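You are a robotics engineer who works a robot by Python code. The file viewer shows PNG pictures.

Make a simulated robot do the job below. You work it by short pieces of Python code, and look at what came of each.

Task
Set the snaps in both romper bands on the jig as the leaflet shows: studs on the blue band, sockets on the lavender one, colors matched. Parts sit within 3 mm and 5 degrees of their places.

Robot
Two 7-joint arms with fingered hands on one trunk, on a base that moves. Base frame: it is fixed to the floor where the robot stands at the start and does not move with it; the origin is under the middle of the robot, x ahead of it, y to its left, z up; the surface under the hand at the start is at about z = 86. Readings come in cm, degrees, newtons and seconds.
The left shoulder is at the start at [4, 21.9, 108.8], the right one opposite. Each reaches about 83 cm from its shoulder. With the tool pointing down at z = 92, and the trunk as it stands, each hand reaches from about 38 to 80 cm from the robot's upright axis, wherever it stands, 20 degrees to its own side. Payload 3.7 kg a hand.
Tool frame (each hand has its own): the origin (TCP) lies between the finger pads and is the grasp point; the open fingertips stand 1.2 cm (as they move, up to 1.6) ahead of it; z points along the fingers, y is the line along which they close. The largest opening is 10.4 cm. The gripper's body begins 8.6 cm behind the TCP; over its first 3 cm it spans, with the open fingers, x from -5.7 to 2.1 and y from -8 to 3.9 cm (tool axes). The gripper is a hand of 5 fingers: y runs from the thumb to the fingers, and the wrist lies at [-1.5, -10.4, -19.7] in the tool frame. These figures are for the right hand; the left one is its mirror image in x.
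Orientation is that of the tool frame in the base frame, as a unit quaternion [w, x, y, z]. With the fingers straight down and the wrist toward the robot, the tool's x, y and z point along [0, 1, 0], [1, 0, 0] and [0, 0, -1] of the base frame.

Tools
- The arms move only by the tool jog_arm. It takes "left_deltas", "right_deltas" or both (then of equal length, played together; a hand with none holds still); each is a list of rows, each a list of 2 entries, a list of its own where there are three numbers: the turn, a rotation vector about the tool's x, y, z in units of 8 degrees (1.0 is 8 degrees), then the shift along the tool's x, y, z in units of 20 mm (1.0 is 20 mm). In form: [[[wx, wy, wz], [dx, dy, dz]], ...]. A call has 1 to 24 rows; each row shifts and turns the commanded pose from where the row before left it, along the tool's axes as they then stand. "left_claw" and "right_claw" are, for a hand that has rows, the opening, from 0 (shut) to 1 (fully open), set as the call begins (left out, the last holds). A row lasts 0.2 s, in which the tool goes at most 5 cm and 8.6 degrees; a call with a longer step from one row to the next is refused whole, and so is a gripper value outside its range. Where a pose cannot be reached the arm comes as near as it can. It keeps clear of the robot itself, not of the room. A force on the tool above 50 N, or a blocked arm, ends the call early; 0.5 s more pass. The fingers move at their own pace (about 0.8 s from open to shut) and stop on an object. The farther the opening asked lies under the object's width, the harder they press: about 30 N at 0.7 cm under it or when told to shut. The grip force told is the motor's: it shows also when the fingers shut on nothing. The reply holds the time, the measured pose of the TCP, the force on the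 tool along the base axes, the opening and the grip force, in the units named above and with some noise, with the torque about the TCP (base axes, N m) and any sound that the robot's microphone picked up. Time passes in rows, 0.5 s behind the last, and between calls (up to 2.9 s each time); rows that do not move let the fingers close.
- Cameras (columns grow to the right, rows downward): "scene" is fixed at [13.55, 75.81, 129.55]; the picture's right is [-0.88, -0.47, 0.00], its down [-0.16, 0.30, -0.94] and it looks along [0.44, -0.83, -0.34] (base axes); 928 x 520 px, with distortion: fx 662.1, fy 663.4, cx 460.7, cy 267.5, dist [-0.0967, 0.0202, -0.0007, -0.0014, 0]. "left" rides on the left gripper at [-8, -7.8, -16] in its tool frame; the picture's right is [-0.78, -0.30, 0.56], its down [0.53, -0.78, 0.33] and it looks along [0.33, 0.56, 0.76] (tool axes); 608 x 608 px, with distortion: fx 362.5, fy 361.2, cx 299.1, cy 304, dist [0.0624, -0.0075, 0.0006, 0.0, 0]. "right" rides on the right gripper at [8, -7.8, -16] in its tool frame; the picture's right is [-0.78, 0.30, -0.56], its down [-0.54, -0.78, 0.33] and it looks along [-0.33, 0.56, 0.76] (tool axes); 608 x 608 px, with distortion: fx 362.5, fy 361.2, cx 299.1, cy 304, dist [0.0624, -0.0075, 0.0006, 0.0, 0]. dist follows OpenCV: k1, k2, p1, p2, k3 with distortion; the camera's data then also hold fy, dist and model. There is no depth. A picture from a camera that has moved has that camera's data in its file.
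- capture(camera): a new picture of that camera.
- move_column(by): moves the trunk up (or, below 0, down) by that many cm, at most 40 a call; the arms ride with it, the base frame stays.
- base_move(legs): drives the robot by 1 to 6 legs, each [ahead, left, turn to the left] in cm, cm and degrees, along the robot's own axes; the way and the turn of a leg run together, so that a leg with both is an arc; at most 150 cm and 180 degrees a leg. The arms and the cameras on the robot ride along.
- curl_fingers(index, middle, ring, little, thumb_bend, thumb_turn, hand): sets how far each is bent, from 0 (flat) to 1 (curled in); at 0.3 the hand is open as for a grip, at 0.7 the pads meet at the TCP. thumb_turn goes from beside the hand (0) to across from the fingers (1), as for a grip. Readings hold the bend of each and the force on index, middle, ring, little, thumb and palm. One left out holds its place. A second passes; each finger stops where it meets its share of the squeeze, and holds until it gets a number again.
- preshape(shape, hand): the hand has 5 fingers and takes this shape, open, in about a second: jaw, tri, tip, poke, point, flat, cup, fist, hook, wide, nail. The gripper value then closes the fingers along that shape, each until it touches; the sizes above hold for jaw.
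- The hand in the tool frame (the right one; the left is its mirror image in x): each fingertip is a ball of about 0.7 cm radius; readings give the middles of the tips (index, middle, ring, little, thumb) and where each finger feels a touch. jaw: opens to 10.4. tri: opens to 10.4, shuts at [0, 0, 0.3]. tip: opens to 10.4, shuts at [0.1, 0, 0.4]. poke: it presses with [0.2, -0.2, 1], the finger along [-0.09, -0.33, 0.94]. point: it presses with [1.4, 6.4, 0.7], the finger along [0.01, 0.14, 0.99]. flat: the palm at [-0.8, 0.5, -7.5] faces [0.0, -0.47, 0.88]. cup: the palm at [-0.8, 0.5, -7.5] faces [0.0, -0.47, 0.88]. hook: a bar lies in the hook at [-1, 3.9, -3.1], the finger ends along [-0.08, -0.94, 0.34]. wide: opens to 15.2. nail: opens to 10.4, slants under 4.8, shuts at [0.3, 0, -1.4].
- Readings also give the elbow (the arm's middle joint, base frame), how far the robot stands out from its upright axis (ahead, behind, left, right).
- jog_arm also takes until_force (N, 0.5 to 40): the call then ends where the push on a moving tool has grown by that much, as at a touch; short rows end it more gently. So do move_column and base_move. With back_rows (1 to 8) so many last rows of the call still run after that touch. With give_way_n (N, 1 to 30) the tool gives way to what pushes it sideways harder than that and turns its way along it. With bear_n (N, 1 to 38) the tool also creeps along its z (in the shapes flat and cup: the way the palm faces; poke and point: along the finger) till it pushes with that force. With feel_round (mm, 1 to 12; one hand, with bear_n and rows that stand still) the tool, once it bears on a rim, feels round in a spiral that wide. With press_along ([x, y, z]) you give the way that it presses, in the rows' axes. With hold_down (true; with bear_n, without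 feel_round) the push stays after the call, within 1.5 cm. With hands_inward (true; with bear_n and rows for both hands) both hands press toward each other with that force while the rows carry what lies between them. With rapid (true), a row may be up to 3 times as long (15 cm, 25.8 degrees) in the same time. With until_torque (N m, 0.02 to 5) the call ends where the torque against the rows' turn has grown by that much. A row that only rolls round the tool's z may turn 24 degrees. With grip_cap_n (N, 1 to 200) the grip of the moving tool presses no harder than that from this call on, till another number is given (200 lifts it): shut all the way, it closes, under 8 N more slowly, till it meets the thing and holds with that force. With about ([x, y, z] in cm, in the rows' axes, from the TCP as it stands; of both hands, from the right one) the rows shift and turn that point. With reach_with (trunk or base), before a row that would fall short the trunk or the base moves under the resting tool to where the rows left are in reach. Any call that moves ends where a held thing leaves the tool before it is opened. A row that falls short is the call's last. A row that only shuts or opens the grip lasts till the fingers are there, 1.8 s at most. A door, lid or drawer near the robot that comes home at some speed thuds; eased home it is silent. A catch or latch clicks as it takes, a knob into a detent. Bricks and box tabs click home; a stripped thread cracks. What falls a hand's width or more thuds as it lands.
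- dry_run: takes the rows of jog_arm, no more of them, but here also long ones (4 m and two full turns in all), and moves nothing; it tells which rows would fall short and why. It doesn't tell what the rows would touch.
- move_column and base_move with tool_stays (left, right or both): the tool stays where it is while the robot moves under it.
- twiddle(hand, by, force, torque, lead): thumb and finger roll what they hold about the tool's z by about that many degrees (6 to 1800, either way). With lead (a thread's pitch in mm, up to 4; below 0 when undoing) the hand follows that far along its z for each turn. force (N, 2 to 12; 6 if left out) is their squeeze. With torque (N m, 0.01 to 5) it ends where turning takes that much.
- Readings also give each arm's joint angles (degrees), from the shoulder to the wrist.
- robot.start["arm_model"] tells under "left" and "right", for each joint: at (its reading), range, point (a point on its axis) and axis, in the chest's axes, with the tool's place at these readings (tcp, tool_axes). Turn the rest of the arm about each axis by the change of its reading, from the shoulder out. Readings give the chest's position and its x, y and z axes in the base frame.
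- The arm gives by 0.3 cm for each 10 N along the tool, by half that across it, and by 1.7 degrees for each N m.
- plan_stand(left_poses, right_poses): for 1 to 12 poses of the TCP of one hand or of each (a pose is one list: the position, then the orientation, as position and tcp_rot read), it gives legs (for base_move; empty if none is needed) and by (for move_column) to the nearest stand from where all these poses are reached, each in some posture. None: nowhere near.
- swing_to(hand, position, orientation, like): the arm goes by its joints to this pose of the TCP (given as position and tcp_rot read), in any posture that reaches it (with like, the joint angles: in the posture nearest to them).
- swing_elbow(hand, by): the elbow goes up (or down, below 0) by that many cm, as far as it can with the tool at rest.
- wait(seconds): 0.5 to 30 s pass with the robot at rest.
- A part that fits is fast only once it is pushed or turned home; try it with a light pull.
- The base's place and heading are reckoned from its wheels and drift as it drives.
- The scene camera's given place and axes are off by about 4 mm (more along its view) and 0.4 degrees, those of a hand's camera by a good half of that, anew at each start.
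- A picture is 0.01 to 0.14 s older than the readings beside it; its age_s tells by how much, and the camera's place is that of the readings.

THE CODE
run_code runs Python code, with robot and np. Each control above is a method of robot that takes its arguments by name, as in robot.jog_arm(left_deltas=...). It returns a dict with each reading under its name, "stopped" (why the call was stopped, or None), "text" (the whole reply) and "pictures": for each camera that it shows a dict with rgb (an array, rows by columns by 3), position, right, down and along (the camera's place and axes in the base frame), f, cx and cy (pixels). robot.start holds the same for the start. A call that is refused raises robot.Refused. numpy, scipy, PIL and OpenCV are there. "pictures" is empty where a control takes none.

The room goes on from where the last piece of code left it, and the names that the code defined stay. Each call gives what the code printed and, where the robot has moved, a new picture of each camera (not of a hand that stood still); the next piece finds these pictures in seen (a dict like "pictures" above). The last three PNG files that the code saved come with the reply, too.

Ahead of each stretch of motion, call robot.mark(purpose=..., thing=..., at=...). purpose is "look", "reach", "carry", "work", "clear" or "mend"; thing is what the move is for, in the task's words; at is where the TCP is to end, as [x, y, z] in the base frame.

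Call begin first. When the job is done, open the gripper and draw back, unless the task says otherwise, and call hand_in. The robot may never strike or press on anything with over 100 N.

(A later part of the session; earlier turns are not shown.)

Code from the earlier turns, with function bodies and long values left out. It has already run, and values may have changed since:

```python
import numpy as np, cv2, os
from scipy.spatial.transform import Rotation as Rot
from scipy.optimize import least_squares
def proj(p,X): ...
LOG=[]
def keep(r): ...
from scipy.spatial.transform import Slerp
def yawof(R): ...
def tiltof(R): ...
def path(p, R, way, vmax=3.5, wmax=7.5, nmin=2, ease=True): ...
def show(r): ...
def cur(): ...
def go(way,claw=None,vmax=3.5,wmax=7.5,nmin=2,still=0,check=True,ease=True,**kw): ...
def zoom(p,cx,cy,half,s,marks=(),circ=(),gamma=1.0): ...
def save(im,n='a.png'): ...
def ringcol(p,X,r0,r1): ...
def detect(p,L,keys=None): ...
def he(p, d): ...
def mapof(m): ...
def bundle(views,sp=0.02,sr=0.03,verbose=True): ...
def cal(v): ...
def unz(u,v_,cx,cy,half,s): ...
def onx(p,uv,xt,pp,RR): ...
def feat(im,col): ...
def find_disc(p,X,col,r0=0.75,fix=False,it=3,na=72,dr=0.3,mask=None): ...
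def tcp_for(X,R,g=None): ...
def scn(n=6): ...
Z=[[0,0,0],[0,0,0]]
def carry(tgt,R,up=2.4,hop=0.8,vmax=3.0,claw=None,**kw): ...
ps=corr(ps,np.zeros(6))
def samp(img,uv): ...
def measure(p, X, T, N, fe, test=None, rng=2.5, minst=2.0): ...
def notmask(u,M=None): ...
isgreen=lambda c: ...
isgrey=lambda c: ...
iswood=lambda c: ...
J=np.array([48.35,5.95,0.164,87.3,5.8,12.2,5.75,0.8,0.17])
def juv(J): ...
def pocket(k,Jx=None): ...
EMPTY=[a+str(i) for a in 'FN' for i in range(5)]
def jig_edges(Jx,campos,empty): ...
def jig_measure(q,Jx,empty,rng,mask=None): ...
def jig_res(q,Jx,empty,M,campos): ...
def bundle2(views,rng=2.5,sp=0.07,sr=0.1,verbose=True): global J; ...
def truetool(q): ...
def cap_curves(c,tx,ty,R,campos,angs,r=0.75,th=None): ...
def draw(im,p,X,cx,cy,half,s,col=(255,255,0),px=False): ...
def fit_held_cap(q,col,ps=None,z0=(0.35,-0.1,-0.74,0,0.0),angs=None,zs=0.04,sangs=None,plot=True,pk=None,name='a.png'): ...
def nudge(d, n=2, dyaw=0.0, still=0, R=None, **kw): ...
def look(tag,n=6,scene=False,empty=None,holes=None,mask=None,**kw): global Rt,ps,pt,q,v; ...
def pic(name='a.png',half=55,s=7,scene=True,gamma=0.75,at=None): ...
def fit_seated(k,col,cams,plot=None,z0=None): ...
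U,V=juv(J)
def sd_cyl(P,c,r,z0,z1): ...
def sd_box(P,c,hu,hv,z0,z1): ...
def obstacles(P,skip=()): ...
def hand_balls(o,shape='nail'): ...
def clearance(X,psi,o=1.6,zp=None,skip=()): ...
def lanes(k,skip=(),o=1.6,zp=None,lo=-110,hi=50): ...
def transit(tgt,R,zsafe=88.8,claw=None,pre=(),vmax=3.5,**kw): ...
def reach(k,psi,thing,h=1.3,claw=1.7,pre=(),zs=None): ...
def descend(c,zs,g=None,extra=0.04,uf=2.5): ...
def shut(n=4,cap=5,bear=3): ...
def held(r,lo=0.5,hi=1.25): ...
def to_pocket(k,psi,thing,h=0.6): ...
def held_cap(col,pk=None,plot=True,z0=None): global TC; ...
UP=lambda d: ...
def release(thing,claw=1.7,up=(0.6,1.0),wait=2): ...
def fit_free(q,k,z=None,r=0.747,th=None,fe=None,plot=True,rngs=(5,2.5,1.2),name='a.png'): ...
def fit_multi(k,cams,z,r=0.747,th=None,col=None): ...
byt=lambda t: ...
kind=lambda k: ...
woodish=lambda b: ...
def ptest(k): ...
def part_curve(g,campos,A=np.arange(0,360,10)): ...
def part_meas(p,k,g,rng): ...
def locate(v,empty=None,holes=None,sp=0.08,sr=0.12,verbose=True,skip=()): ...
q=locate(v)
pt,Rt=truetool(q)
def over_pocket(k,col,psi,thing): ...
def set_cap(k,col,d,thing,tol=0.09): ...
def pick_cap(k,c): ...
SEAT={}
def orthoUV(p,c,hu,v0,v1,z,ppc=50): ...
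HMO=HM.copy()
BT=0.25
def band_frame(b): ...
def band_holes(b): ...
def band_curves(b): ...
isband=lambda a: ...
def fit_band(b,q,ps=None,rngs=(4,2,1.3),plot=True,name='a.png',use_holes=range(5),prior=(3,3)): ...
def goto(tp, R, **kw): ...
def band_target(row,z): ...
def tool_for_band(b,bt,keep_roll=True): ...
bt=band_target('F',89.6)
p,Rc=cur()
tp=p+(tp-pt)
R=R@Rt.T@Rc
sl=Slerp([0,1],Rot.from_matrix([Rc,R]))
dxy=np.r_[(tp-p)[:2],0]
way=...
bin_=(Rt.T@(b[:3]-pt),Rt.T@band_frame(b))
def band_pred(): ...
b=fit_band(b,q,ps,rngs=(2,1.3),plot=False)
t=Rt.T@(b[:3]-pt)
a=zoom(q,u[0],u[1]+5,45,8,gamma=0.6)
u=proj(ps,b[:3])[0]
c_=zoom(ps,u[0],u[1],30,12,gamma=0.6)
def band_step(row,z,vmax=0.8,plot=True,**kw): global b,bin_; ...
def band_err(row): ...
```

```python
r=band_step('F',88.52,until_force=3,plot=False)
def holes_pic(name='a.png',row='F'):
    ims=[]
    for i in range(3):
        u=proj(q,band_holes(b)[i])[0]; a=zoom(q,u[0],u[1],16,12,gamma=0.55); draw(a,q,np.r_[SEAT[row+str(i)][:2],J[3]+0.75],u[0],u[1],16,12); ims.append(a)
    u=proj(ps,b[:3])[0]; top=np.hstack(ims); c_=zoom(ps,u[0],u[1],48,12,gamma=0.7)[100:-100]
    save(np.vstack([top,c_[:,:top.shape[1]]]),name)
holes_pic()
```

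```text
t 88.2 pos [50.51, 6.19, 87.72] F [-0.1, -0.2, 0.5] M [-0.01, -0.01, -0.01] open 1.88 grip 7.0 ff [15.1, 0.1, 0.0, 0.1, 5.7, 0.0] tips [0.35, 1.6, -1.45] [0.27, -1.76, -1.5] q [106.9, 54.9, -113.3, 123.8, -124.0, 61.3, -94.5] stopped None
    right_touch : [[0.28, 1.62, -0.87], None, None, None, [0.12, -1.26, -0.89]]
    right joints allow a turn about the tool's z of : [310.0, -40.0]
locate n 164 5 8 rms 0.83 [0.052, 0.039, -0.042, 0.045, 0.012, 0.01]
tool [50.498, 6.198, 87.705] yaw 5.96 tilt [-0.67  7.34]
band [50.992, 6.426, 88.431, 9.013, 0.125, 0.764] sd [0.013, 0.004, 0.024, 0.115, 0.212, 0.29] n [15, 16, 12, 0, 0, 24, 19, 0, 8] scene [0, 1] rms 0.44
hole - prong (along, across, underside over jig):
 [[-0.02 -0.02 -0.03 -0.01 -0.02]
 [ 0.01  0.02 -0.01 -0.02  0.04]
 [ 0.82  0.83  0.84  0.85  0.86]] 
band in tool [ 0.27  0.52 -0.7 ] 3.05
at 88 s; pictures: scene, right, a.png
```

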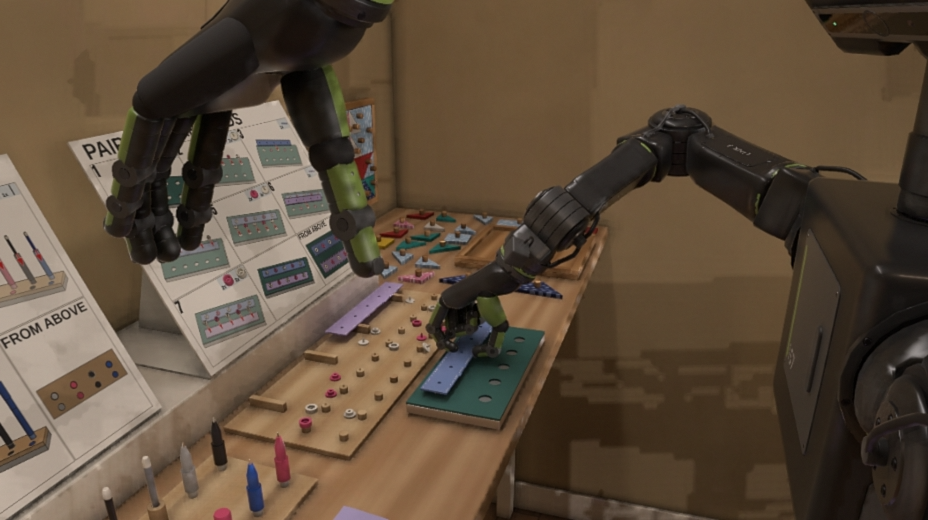

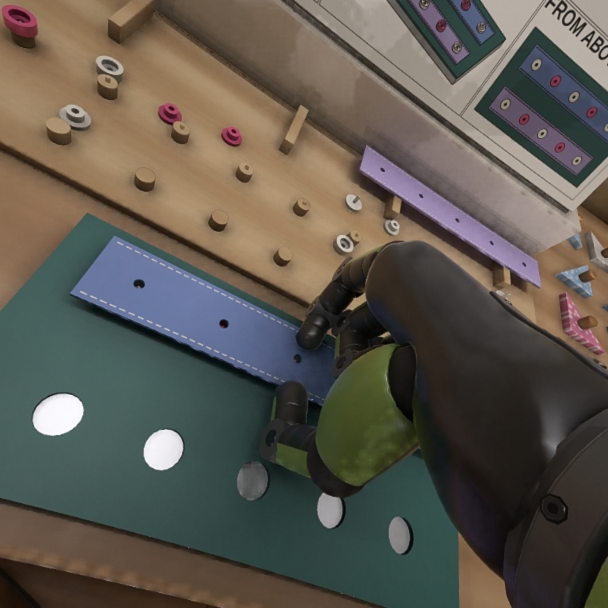

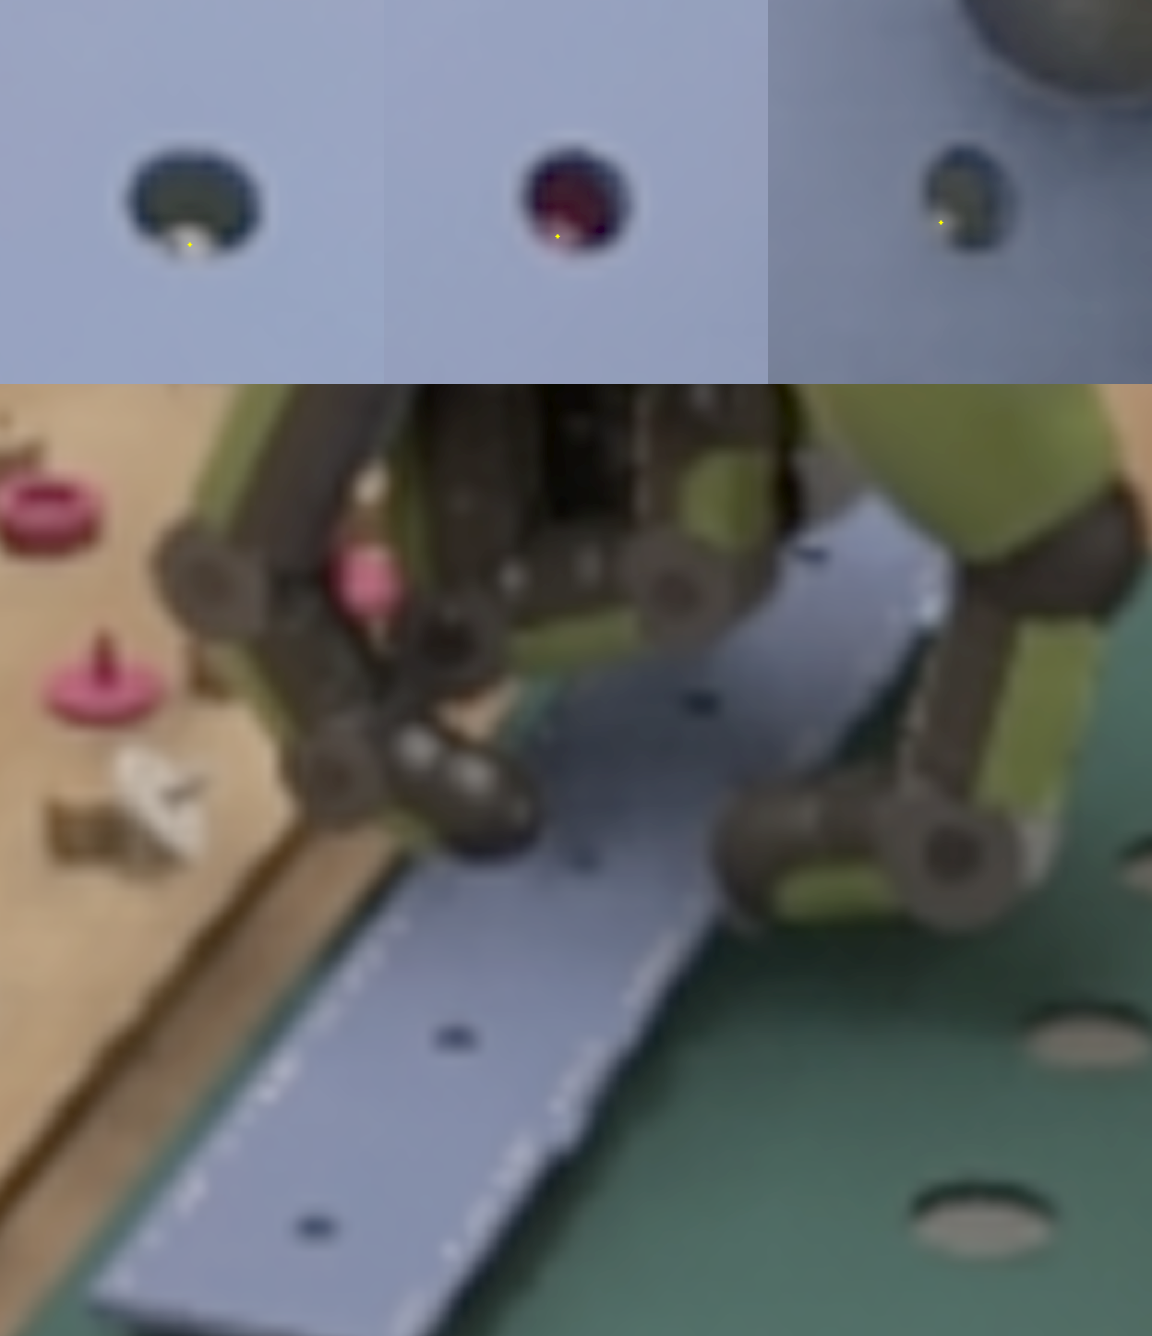

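```python
r=band_step('F',87.95,until_force=3,plot=False,vmax=0.3); holes_pic()
```

```text
t 89.3 pos [50.41, 6.32, 87.3] F [-0.9, 0.4, -0.2] M [0.01, 0.0, 0.01] open 1.88 grip 7.1 ff [15.2, 0.0, 0.0, 0.0, 5.8, 0.0] tips [0.35, 1.6, -1.45] [0.27, -1.76, -1.5] q [107.5, 54.7, -114.8, 123.7, -124.3, 60.1, -93.6] stopped None
    right_touch : [[0.31, 1.6, -0.81], None, None, None, [0.15, -1.25, -0.83]]
    right joints allow a turn about the tool's z of : [310.0, -40.0]
locate n 164 5 8 rms 0.83 [0.076, -0.145, -0.088, -0.045, -0.017, -0.129]
tool [50.453, 6.252, 87.236] yaw 5.92 tilt [-0.99  7.76]
band [50.94, 6.47, 87.981, 8.9, -0.208, 0.497] sd [0.013, 0.004, 0.025, 0.114, 0.212, 0.27] n [15, 16, 12, 0, 0, 24, 23, 0, 8] scene [0, 1] rms 0.38
hole - prong (along, across, underside over jig):
 [[-0.07 -0.08 -0.08 -0.06 -0.07]
 [-0.02 -0.01 -0.05 -0.07 -0.02]
 [ 0.42  0.4   0.39  0.37  0.36]] 
band in tool [ 0.27  0.5  -0.72] 2.98
at 89 s; pictures: scene, right, a.png
```

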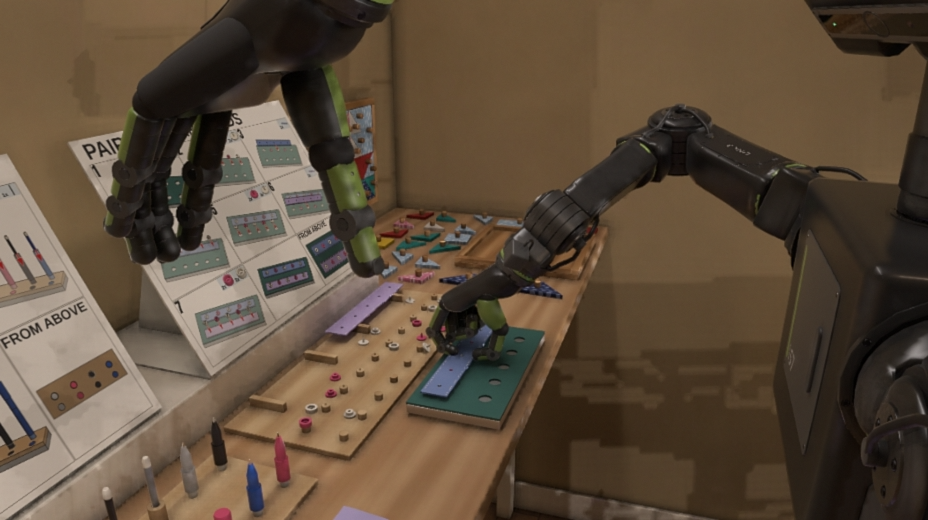

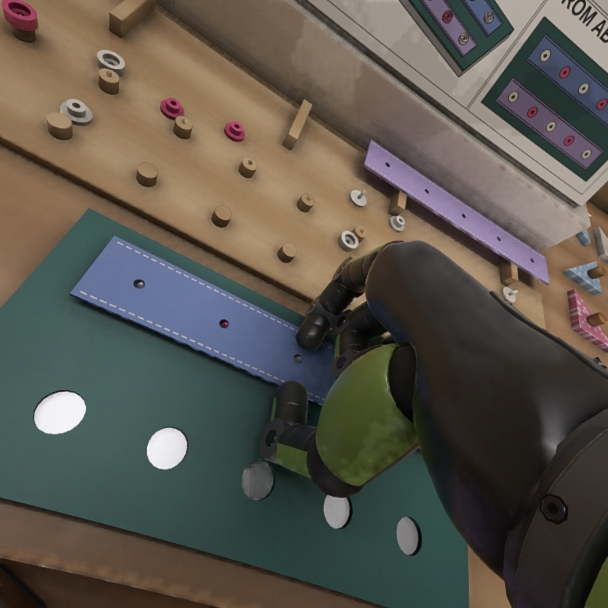

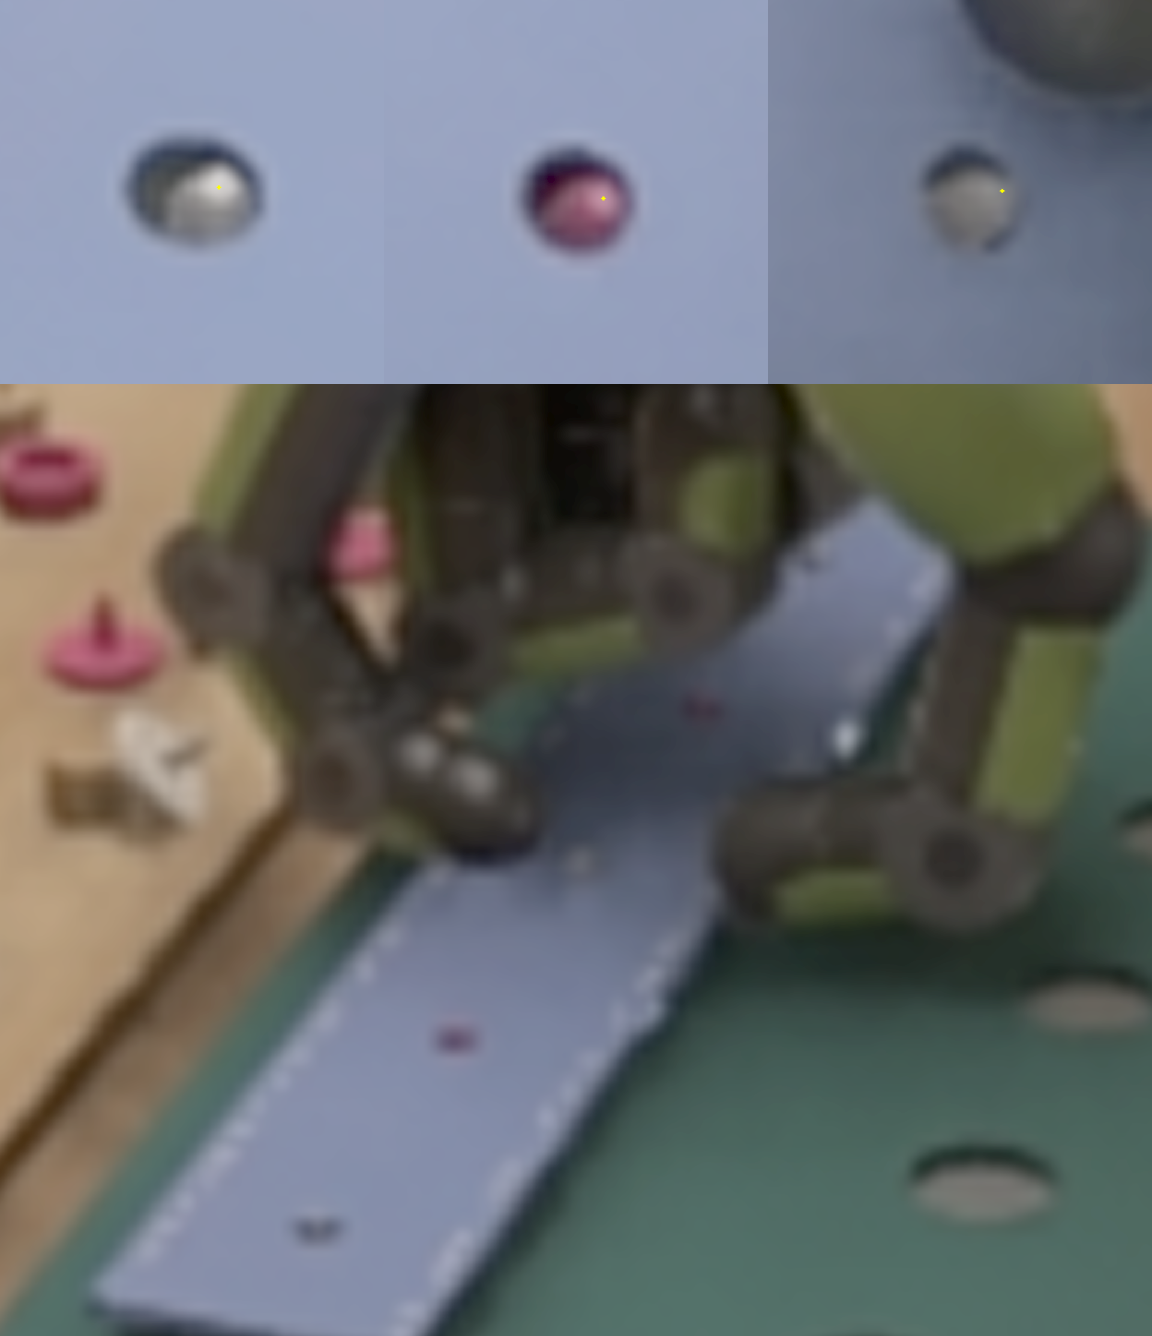

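```python
r=band_step('F',87.58,until_force=3,plot=False,vmax=0.25); holes_pic()
```

```text
t 90.1 pos [50.44, 6.17, 87.11] F [0.5, 0.0, 0.0] M [0.0, 0.01, 0.01] open 1.88 grip 6.3 ff [15.1, 0.1, 0.0, 0.0, 6.3, 0.1] tips [0.35, 1.6, -1.45] [0.27, -1.76, -1.5] q [107.1, 54.5, -115.0, 123.5, -125.1, 60.2, -93.5] stopped None
    right_touch : [[0.34, 1.6, -0.88], None, None, None, [-0.03, -1.36, -0.79]]
    right joints allow a turn about the tool's z of : [300.0, -40.0]
locate n 166 5 8 rms 0.94 [0.04, -0.109, 0.044, -0.023, 0.067, -0.137]
tool [50.556, 6.172, 86.9] yaw 5.98 tilt [-0.81  7.34]
band [51.038, 6.4, 87.652, 8.907, 0.277, 0.435] sd [0.014, 0.004, 0.026, 0.121, 0.222, 0.274] n [14, 16, 11, 0, 0, 24, 24, 0, 8] scene [0, 1] rms 0.63
hole - prong (along, across, underside over jig):
 [[0.01 0.01 0.   0.02 0.01]
 [0.06 0.07 0.03 0.01 0.07]
 [0.02 0.04 0.06 0.08 0.1 ]] 
band in tool [ 0.27  0.5  -0.72] 2.93
at 90 s; pictures: scene, right, a.png
```

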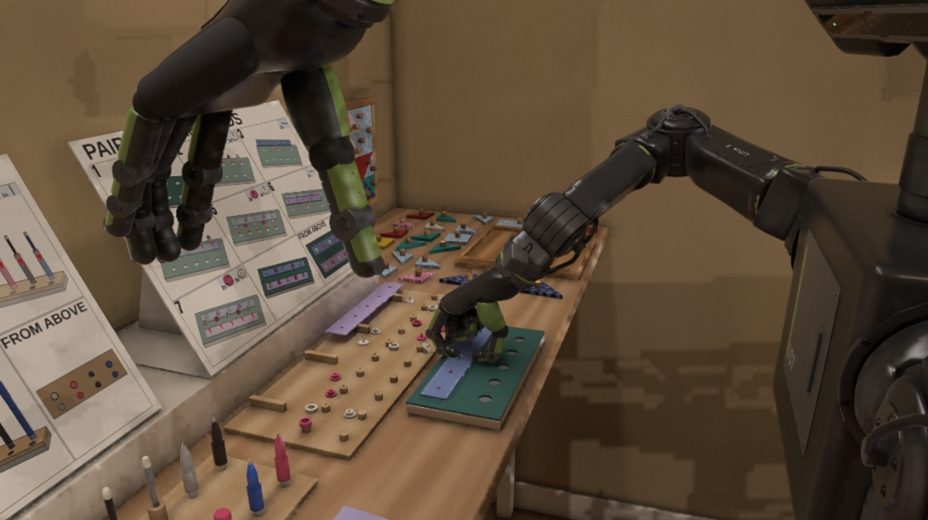

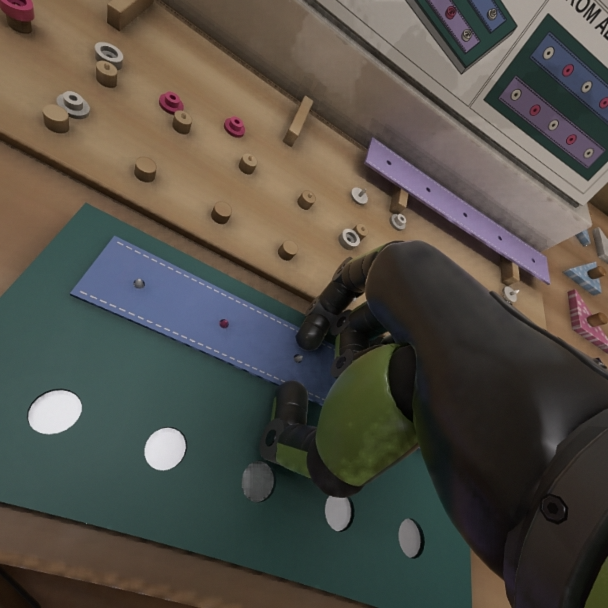

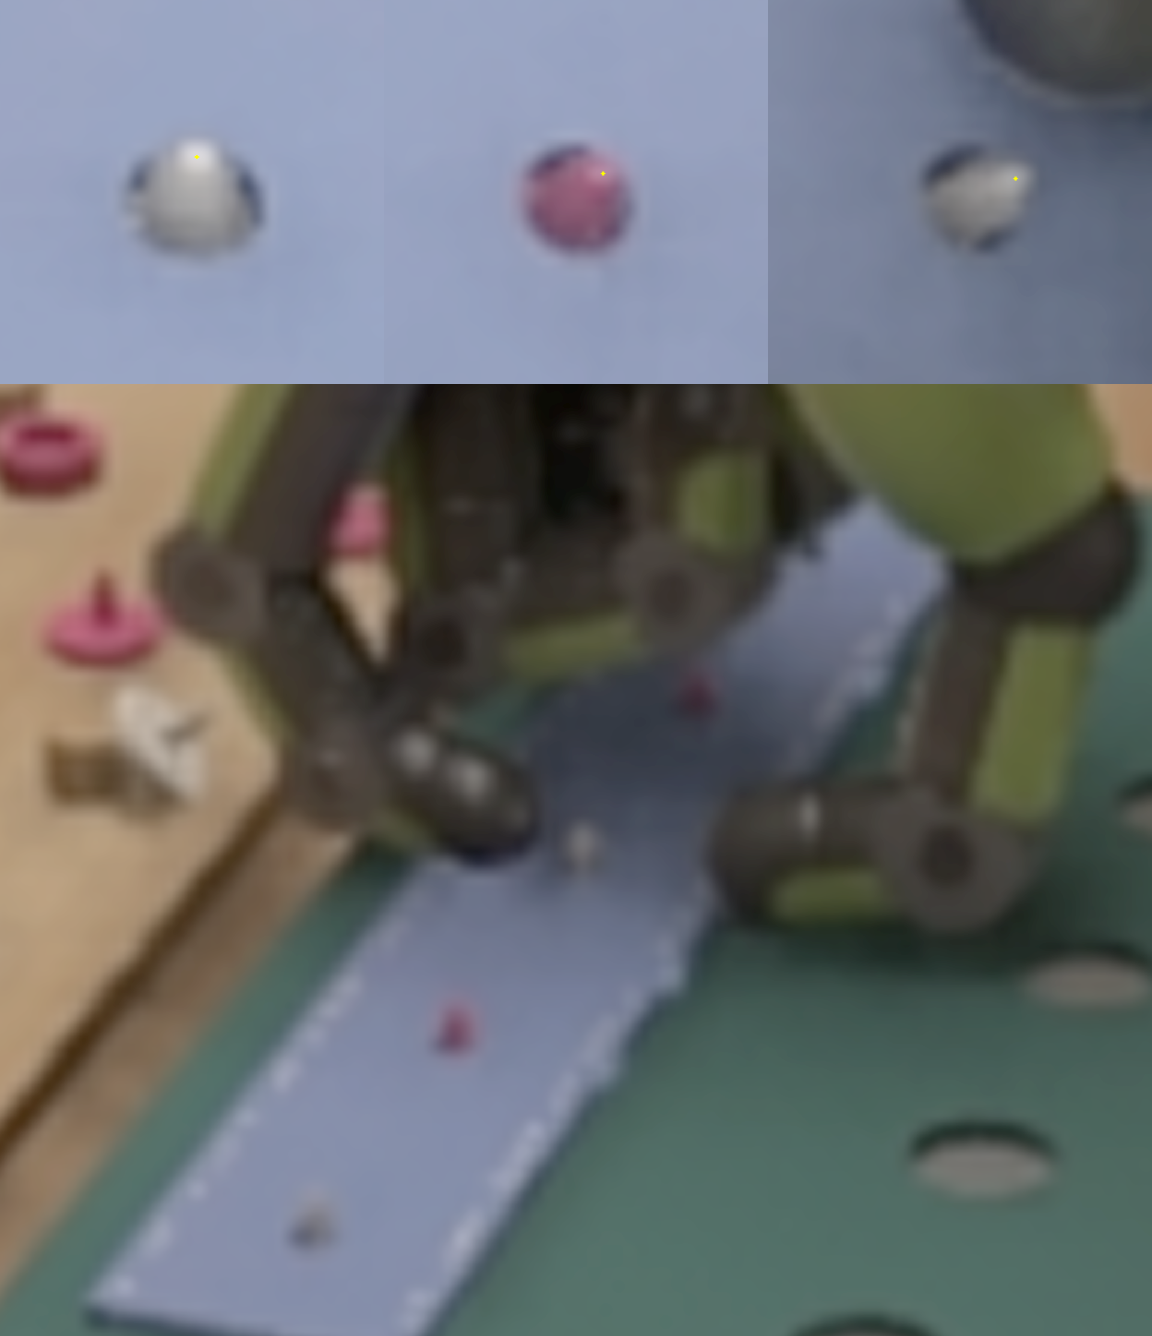

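```python
def jigshift(n=8):
    p_=scn(n); d=np.zeros(3)
    for rng in (4,2):
        Jx=J.copy(); Jx[:3]+=d; M=jig_measure(p_,Jx,EMPTY,rng)
        def f(d):
            Jy=J.copy(); Jy[:3]+=d; return jig_res(p_,Jy,EMPTY,M,p_['position'])/0.3
        s=least_squares(f,d,loss='soft_l1',x_scale=[1,1,.1]); d=s.x
    print('jig shift',np.round(d[:2],3).tolist(),round(np.degrees(d[2]),2),'n',sum(m[2].sum() for m in M)); return d
jigshift()
robot.mark(purpose='clear',thing='blue band',at=[50.8,6.2,89.0])
r=keep(robot.jog_arm(right_deltas=[Z],right_claw=2.6/10.4)); show(r)
look('blue open1',n=8,scene=True,mask=HMO); b=fit_band(b,q,ps,rngs=(5,3,1.3),plot=False); band_err('F'); holes_pic(); jigshift()
```

```text
jig shift [0.015, 0.002] 0.08 n 180
t 91.1 pos [50.48, 6.16, 87.01] F [-2.9, -0.6, 1.6] M [0.0, -0.04, -0.01] open 2.7 grip 0.0 ff [15.7, 0.0, 0.0, 0.0, 0.2, 0.1] tips [0.21, 1.88, -1.48] [0.17, -2.21, -1.51] q [107.1, 54.5, -115.0, 123.6, -125.1, 60.2, -93.5] stopped None
    right_mean force : [-0.52, -0.35, 0.53]
    right_touch : [[0.19, 1.97, -0.99], None, None, None, None]
    right joints allow a turn about the tool's z of : [300.0, -40.0]
locate n 157 5 7 rms 0.68 [-0.027, -0.047, -0.008, -0.007, -0.035, 0.038]
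tool [50.38, 6.181, 86.929] yaw 6.05 tilt [-0.78  7.3 ]
band [51.14, 6.355, 87.702, 9.284, 0.783, 0.487] sd [0.015, 0.004, 0.028, 0.131, 0.238, 0.271] n [14, 15, 9, 0, 0, 24, 27, 0, 8] scene [0, 1] rms 0.61
hole - prong (along, across, underside over jig):
 [[ 0.07  0.07  0.06  0.08  0.07]
 [ 0.1   0.14  0.13  0.13  0.21]
 [-0.    0.05  0.11  0.17  0.23]] 
band in tool [ 0.19  0.77 -0.76] 3.23
jig shift [0.015, 0.001] 0.08 n 169
at 92 s; pictures: scene, right, a.png
```

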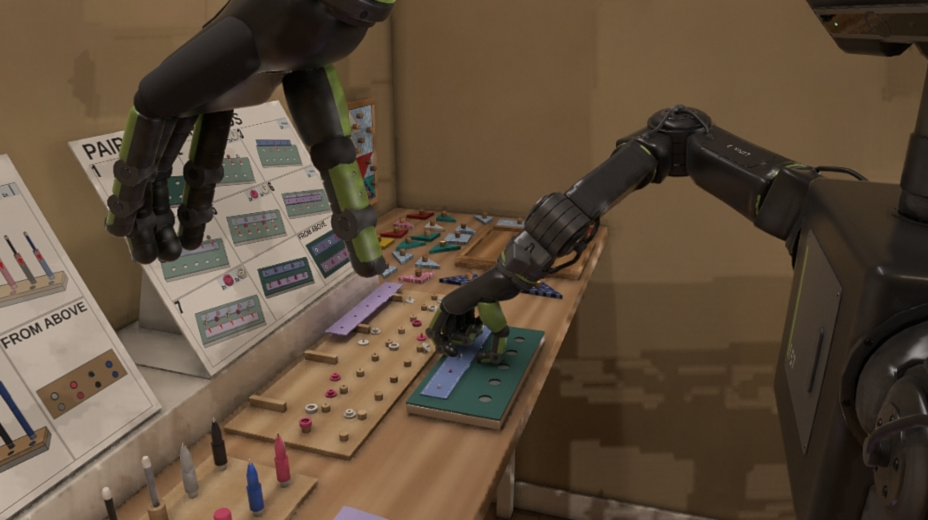

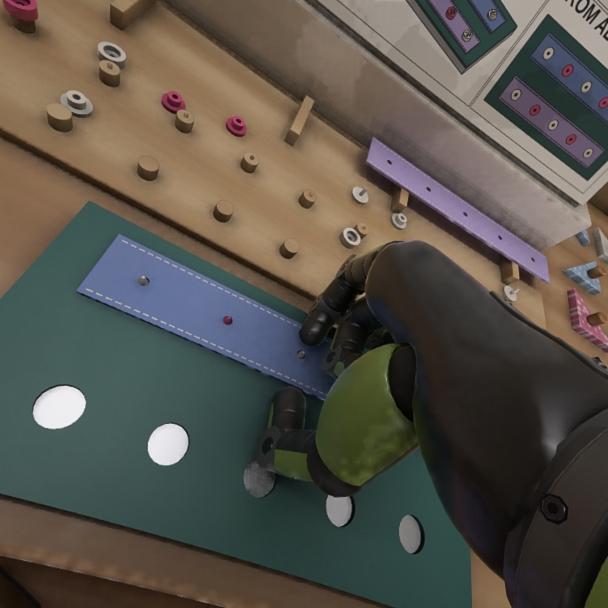

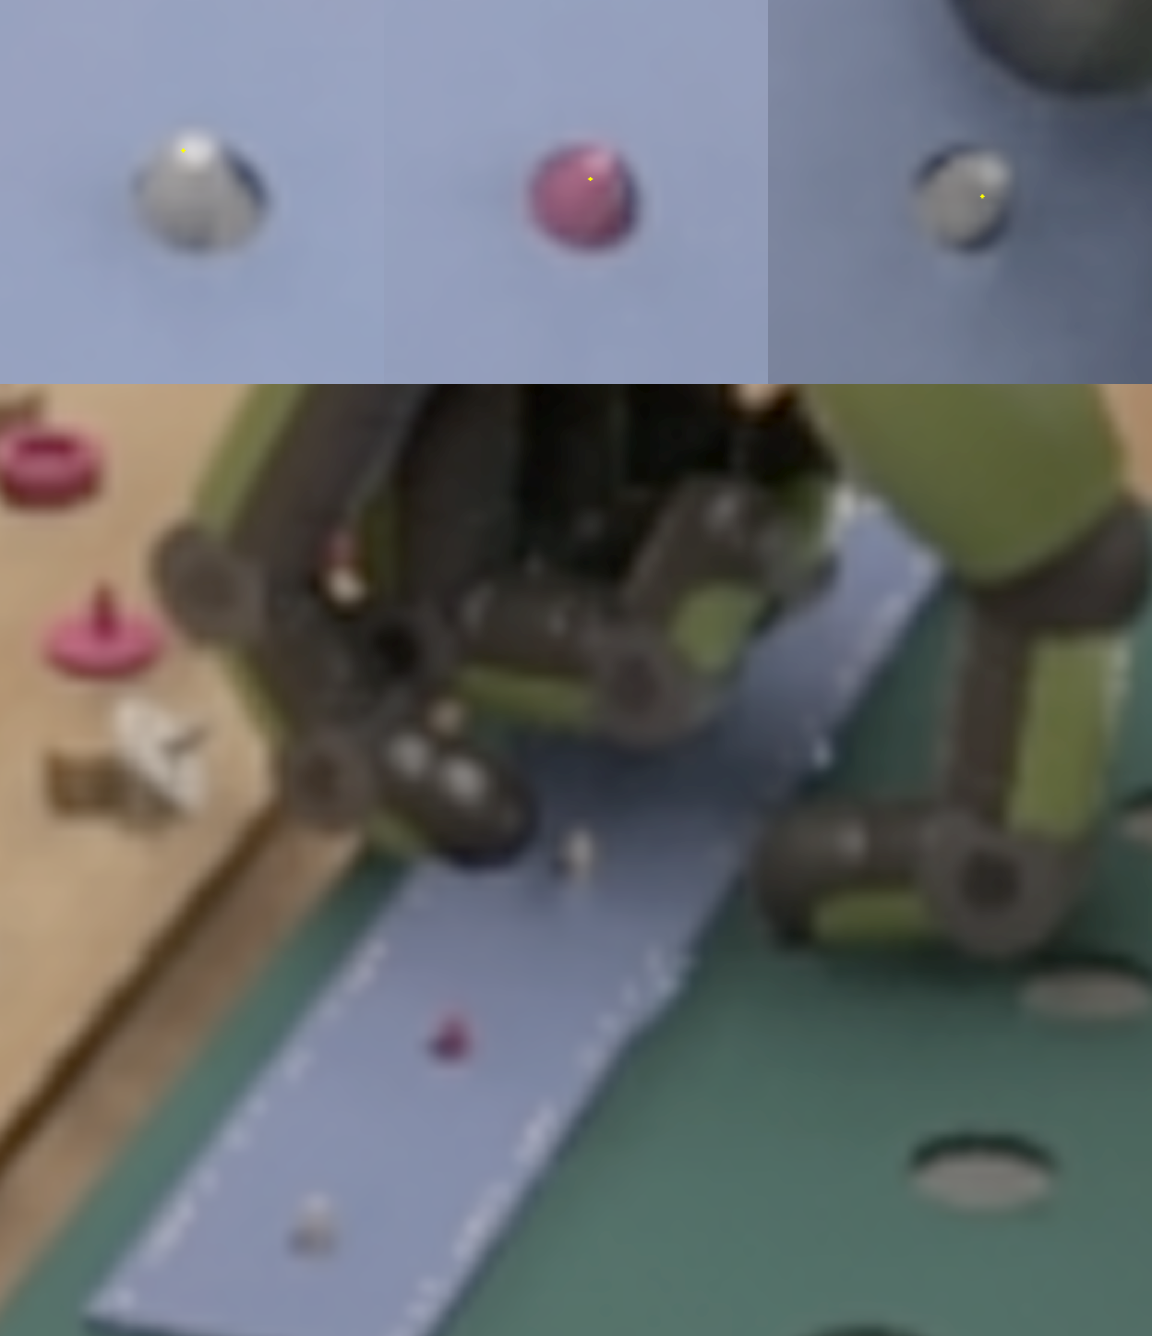

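```python
robot.mark(purpose='mend',thing='blue band',at=[51.4,6.3,86.85])
r=nudge(np.array([0,0,-0.12])+0.10*V,n=2,still=3,until_force=6)
look('blue pull1',n=8,scene=True,mask=HMO); b=fit_band(b,q,ps,rngs=(5,3,1.3),plot=False); band_err('F'); holes_pic(); jigshift()
```

```text
t 93.3 pos [50.43, 6.16, 87.0] F [-5.3, 0.3, 2.8] M [0.0, -0.08, -0.02] open 2.55 grip 0.0 ff [24.3, 0.1, 0.0, 0.0, 0.3, 0.1] tips [0.19, 1.89, -1.4] [0.23, -2.11, -1.49] q [107.0, 54.5, -115.0, 123.6, -125.2, 60.1, -93.5] stopped None
    right_mean force : [-5.84, -0.24, 1.7]
    right_touch : [[0.07, 2.18, -0.89], None, None, None, None]
    right joints allow a turn about the tool's z of : [300.0, -40.0]
locate n 156 5 8 rms 0.79 [0.007, -0.136, 0.046, 0.049, -0.012, -0.037]
tool [50.359, 6.18, 86.932] yaw 6.08 tilt [-0.74  7.38]
band [51.124, 6.341, 87.612, 9.319, -0.02, 1.57] sd [0.015, 0.004, 0.029, 0.124, 0.238, 0.29] n [15, 15, 10, 0, 0, 24, 28, 0, 8] scene [0, 1] rms 0.71
hole - prong (along, across, underside over jig):
 [[0.08 0.08 0.07 0.09 0.09]
 [0.08 0.12 0.11 0.12 0.2 ]
 [0.02 0.02 0.02 0.02 0.02]] 
band in tool [ 0.17  0.78 -0.66] 3.24
jig shift [0.014, 0.0] 0.07 n 168
at 93 s; pictures: scene, a.png
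```

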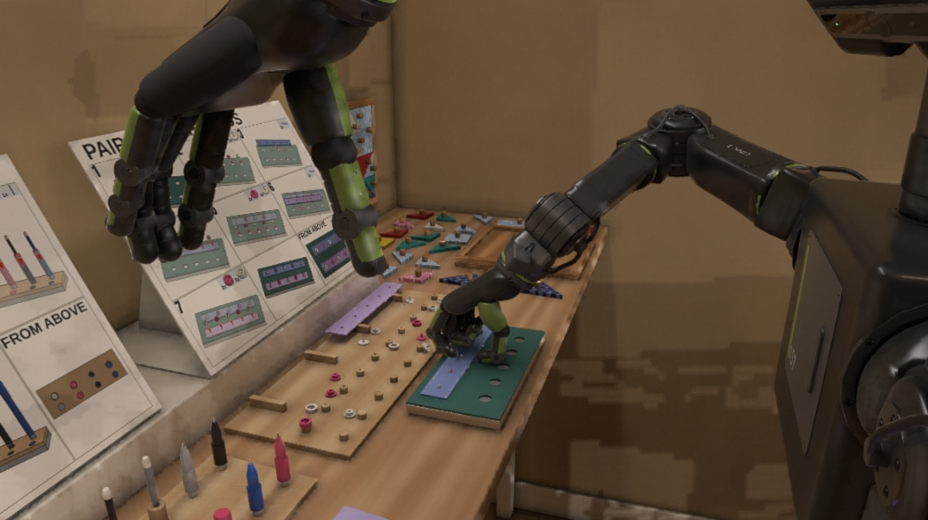

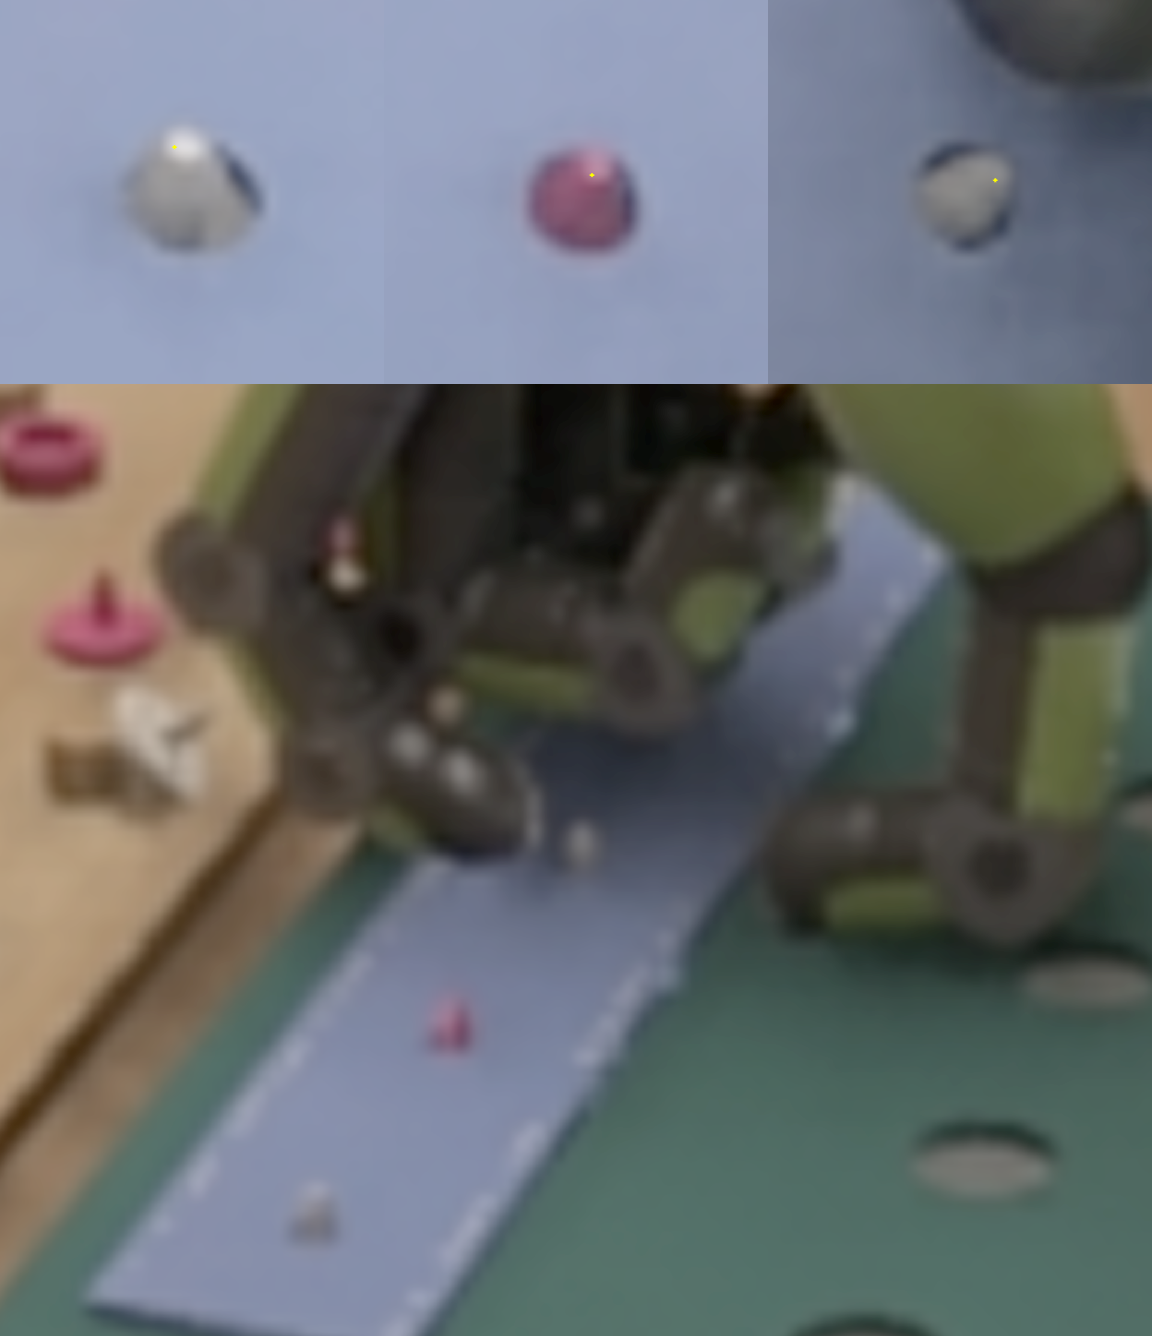

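```python
r=nudge(np.array([0,0,-0.02])+0.18*V,n=3,still=3,until_force=6)
look('blue pull2',n=8,scene=True,mask=HMO); b=fit_band(b,q,ps,rngs=(5,3,1.3),plot=False); band_err('F'); holes_pic(); jigshift()
```

```text
t 95.0 pos [50.3, 6.16, 86.96] F [-8.9, -2.2, 4.8] M [0.0, 0.04, -0.02] open 2.61 grip 0.0 ff [22.6, 0.0, 0.0, 0.0, 4.0, 0.0] tips [0.29, 1.97, -1.38] [0.23, -2.11, -1.49] q [106.9, 54.5, -115.0, 123.5, -125.1, 60.0, -93.6] stopped None
    right_mean force : [-8.73, -0.84, 4.56]
    right_touch : [[-0.03, 2.13, -0.86], None, None, None, [-0.13, -2.29, -0.76]]
    right joints allow a turn about the tool's z of : [300.0, -40.0]
locate n 155 5 8 rms 0.70 [0.011, -0.14, 0.026, 0.047, -0.028, -0.039]
tool [50.337, 6.177, 86.906] yaw 6.12 tilt [-0.84  7.39]
band [51.138, 6.343, 87.598, 9.322, -0.01, 1.341] sd [0.016, 0.004, 0.029, 0.132, 0.247, 0.284] n [14, 15, 9, 0, 0, 24, 27, 0, 8] scene [0, 1] rms 0.58
hole - prong (along, across, underside over jig):
 [[0.08 0.08 0.07 0.09 0.09]
 [0.09 0.13 0.12 0.13 0.22]
 [0.01 0.01 0.01 0.01 0.  ]] 
band in tool [ 0.17  0.81 -0.68] 3.2
jig shift [0.016, 0.001] 0.06 n 169
at 95 s; pictures: scene, a.png
```

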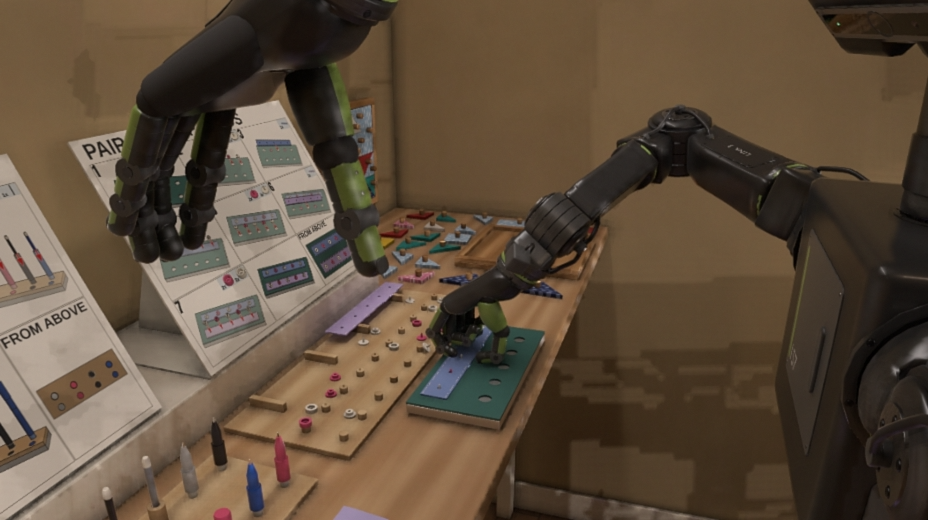

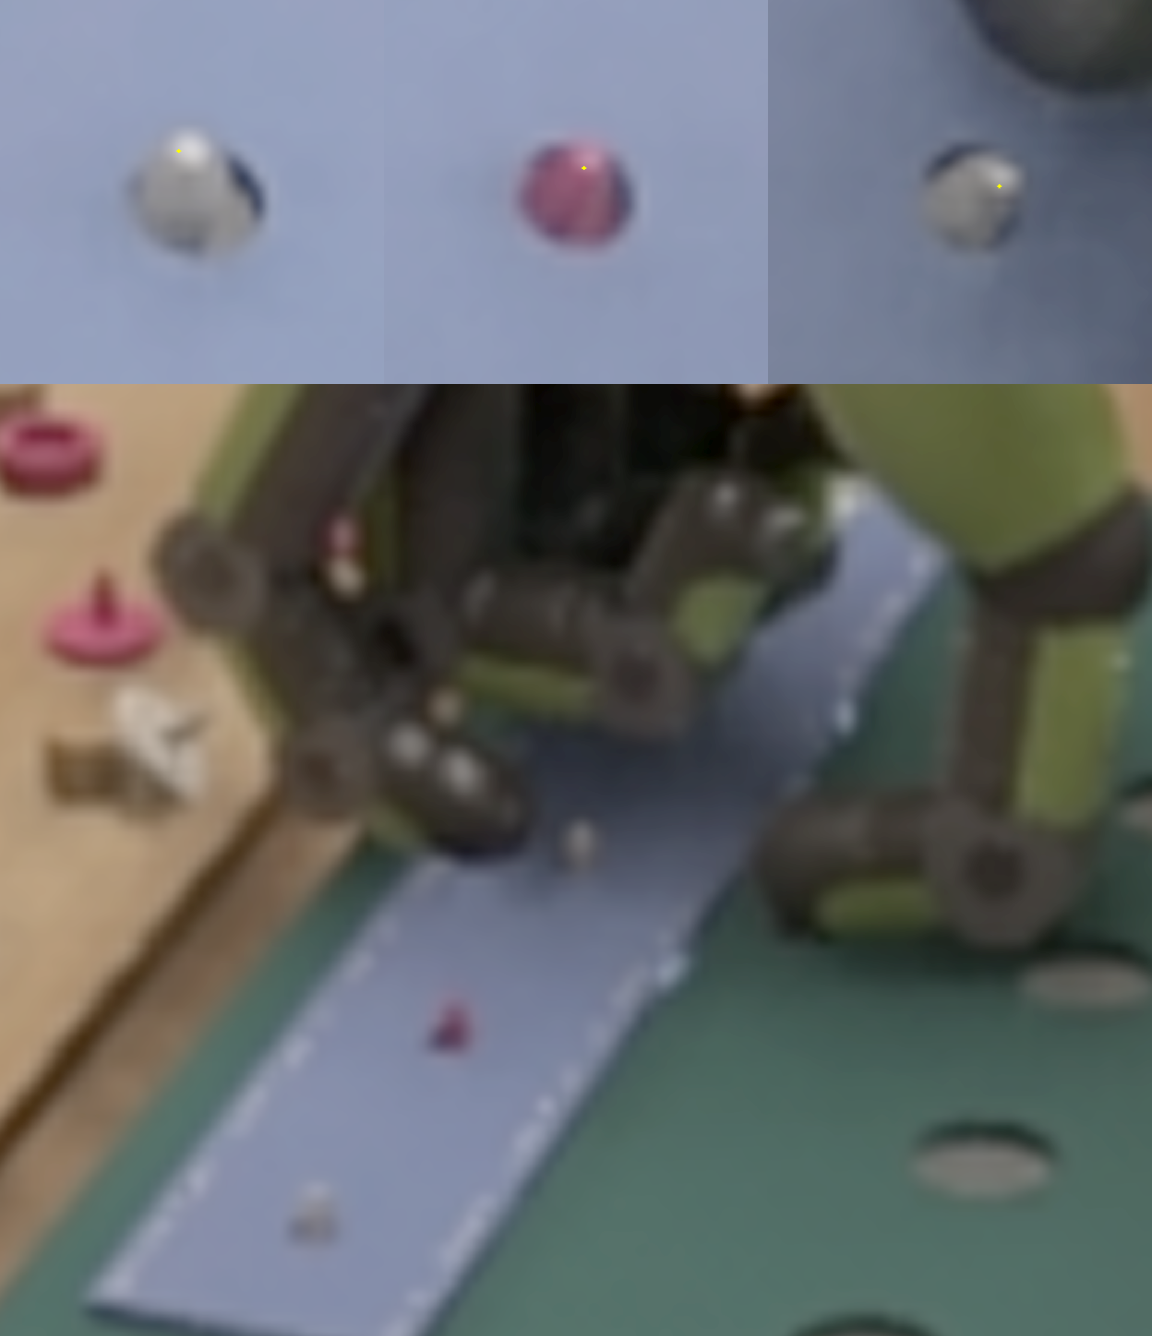

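```python
r=keep(robot.jog_arm(right_deltas=[Z]*3,right_claw=3.5/10.4)); show(r)
look('blue pull3',n=8,scene=True,mask=HMO); b=fit_band(b,q,ps,rngs=(5,3,1.3),plot=False); band_err('F'); holes_pic(); jigshift()
```

```text
t 96.8 pos [50.15, 6.25, 86.99] F [-7.8, 0.4, 2.6] M [0.05, -0.02, 0.03] open 4.02 grip 0.1 ff [33.2, 0.1, 0.0, 0.1, 0.4, 0.0] tips [0.05, 2.71, -1.42] [0.12, -2.68, -1.5] q [107.0, 54.6, -115.0, 123.8, -125.0, 60.0, -93.6] stopped None
    right_mean force : [-7.82, -0.31, 3.01]
    right_touch : [[-0.01, 2.91, -1.1], None, None, None, [-0.35, -2.78, -0.64]]
    right joints allow a turn about the tool's z of : [300.0, -40.0]
locate n 59 5 7 rms 2.29 [-0.306, -0.094, -0.101, -0.079, -0.481, -0.081]
tool [49.827, 6.218, 86.941] yaw 6.24 tilt [-0.4   7.45]
band [51.214, 6.367, 87.706, 9.198, 0.44, 2.886] sd [0.02, 0.005, 0.035, 0.148, 0.272, 0.297] n [14, 16, 6, 0, 0, 24, 28, 0, 8] scene [0, 1] rms 2.54
hole - prong (along, across, underside over jig):
 [[0.07 0.07 0.06 0.08 0.07]
 [0.19 0.22 0.2  0.2  0.27]
 [0.05 0.08 0.11 0.15 0.18]] 
band in tool [ 0.1   1.4  -0.75] 2.95
jig shift [0.471, 0.007] 0.25 n 170
at 97 s; pictures: scene, right, a.png
```

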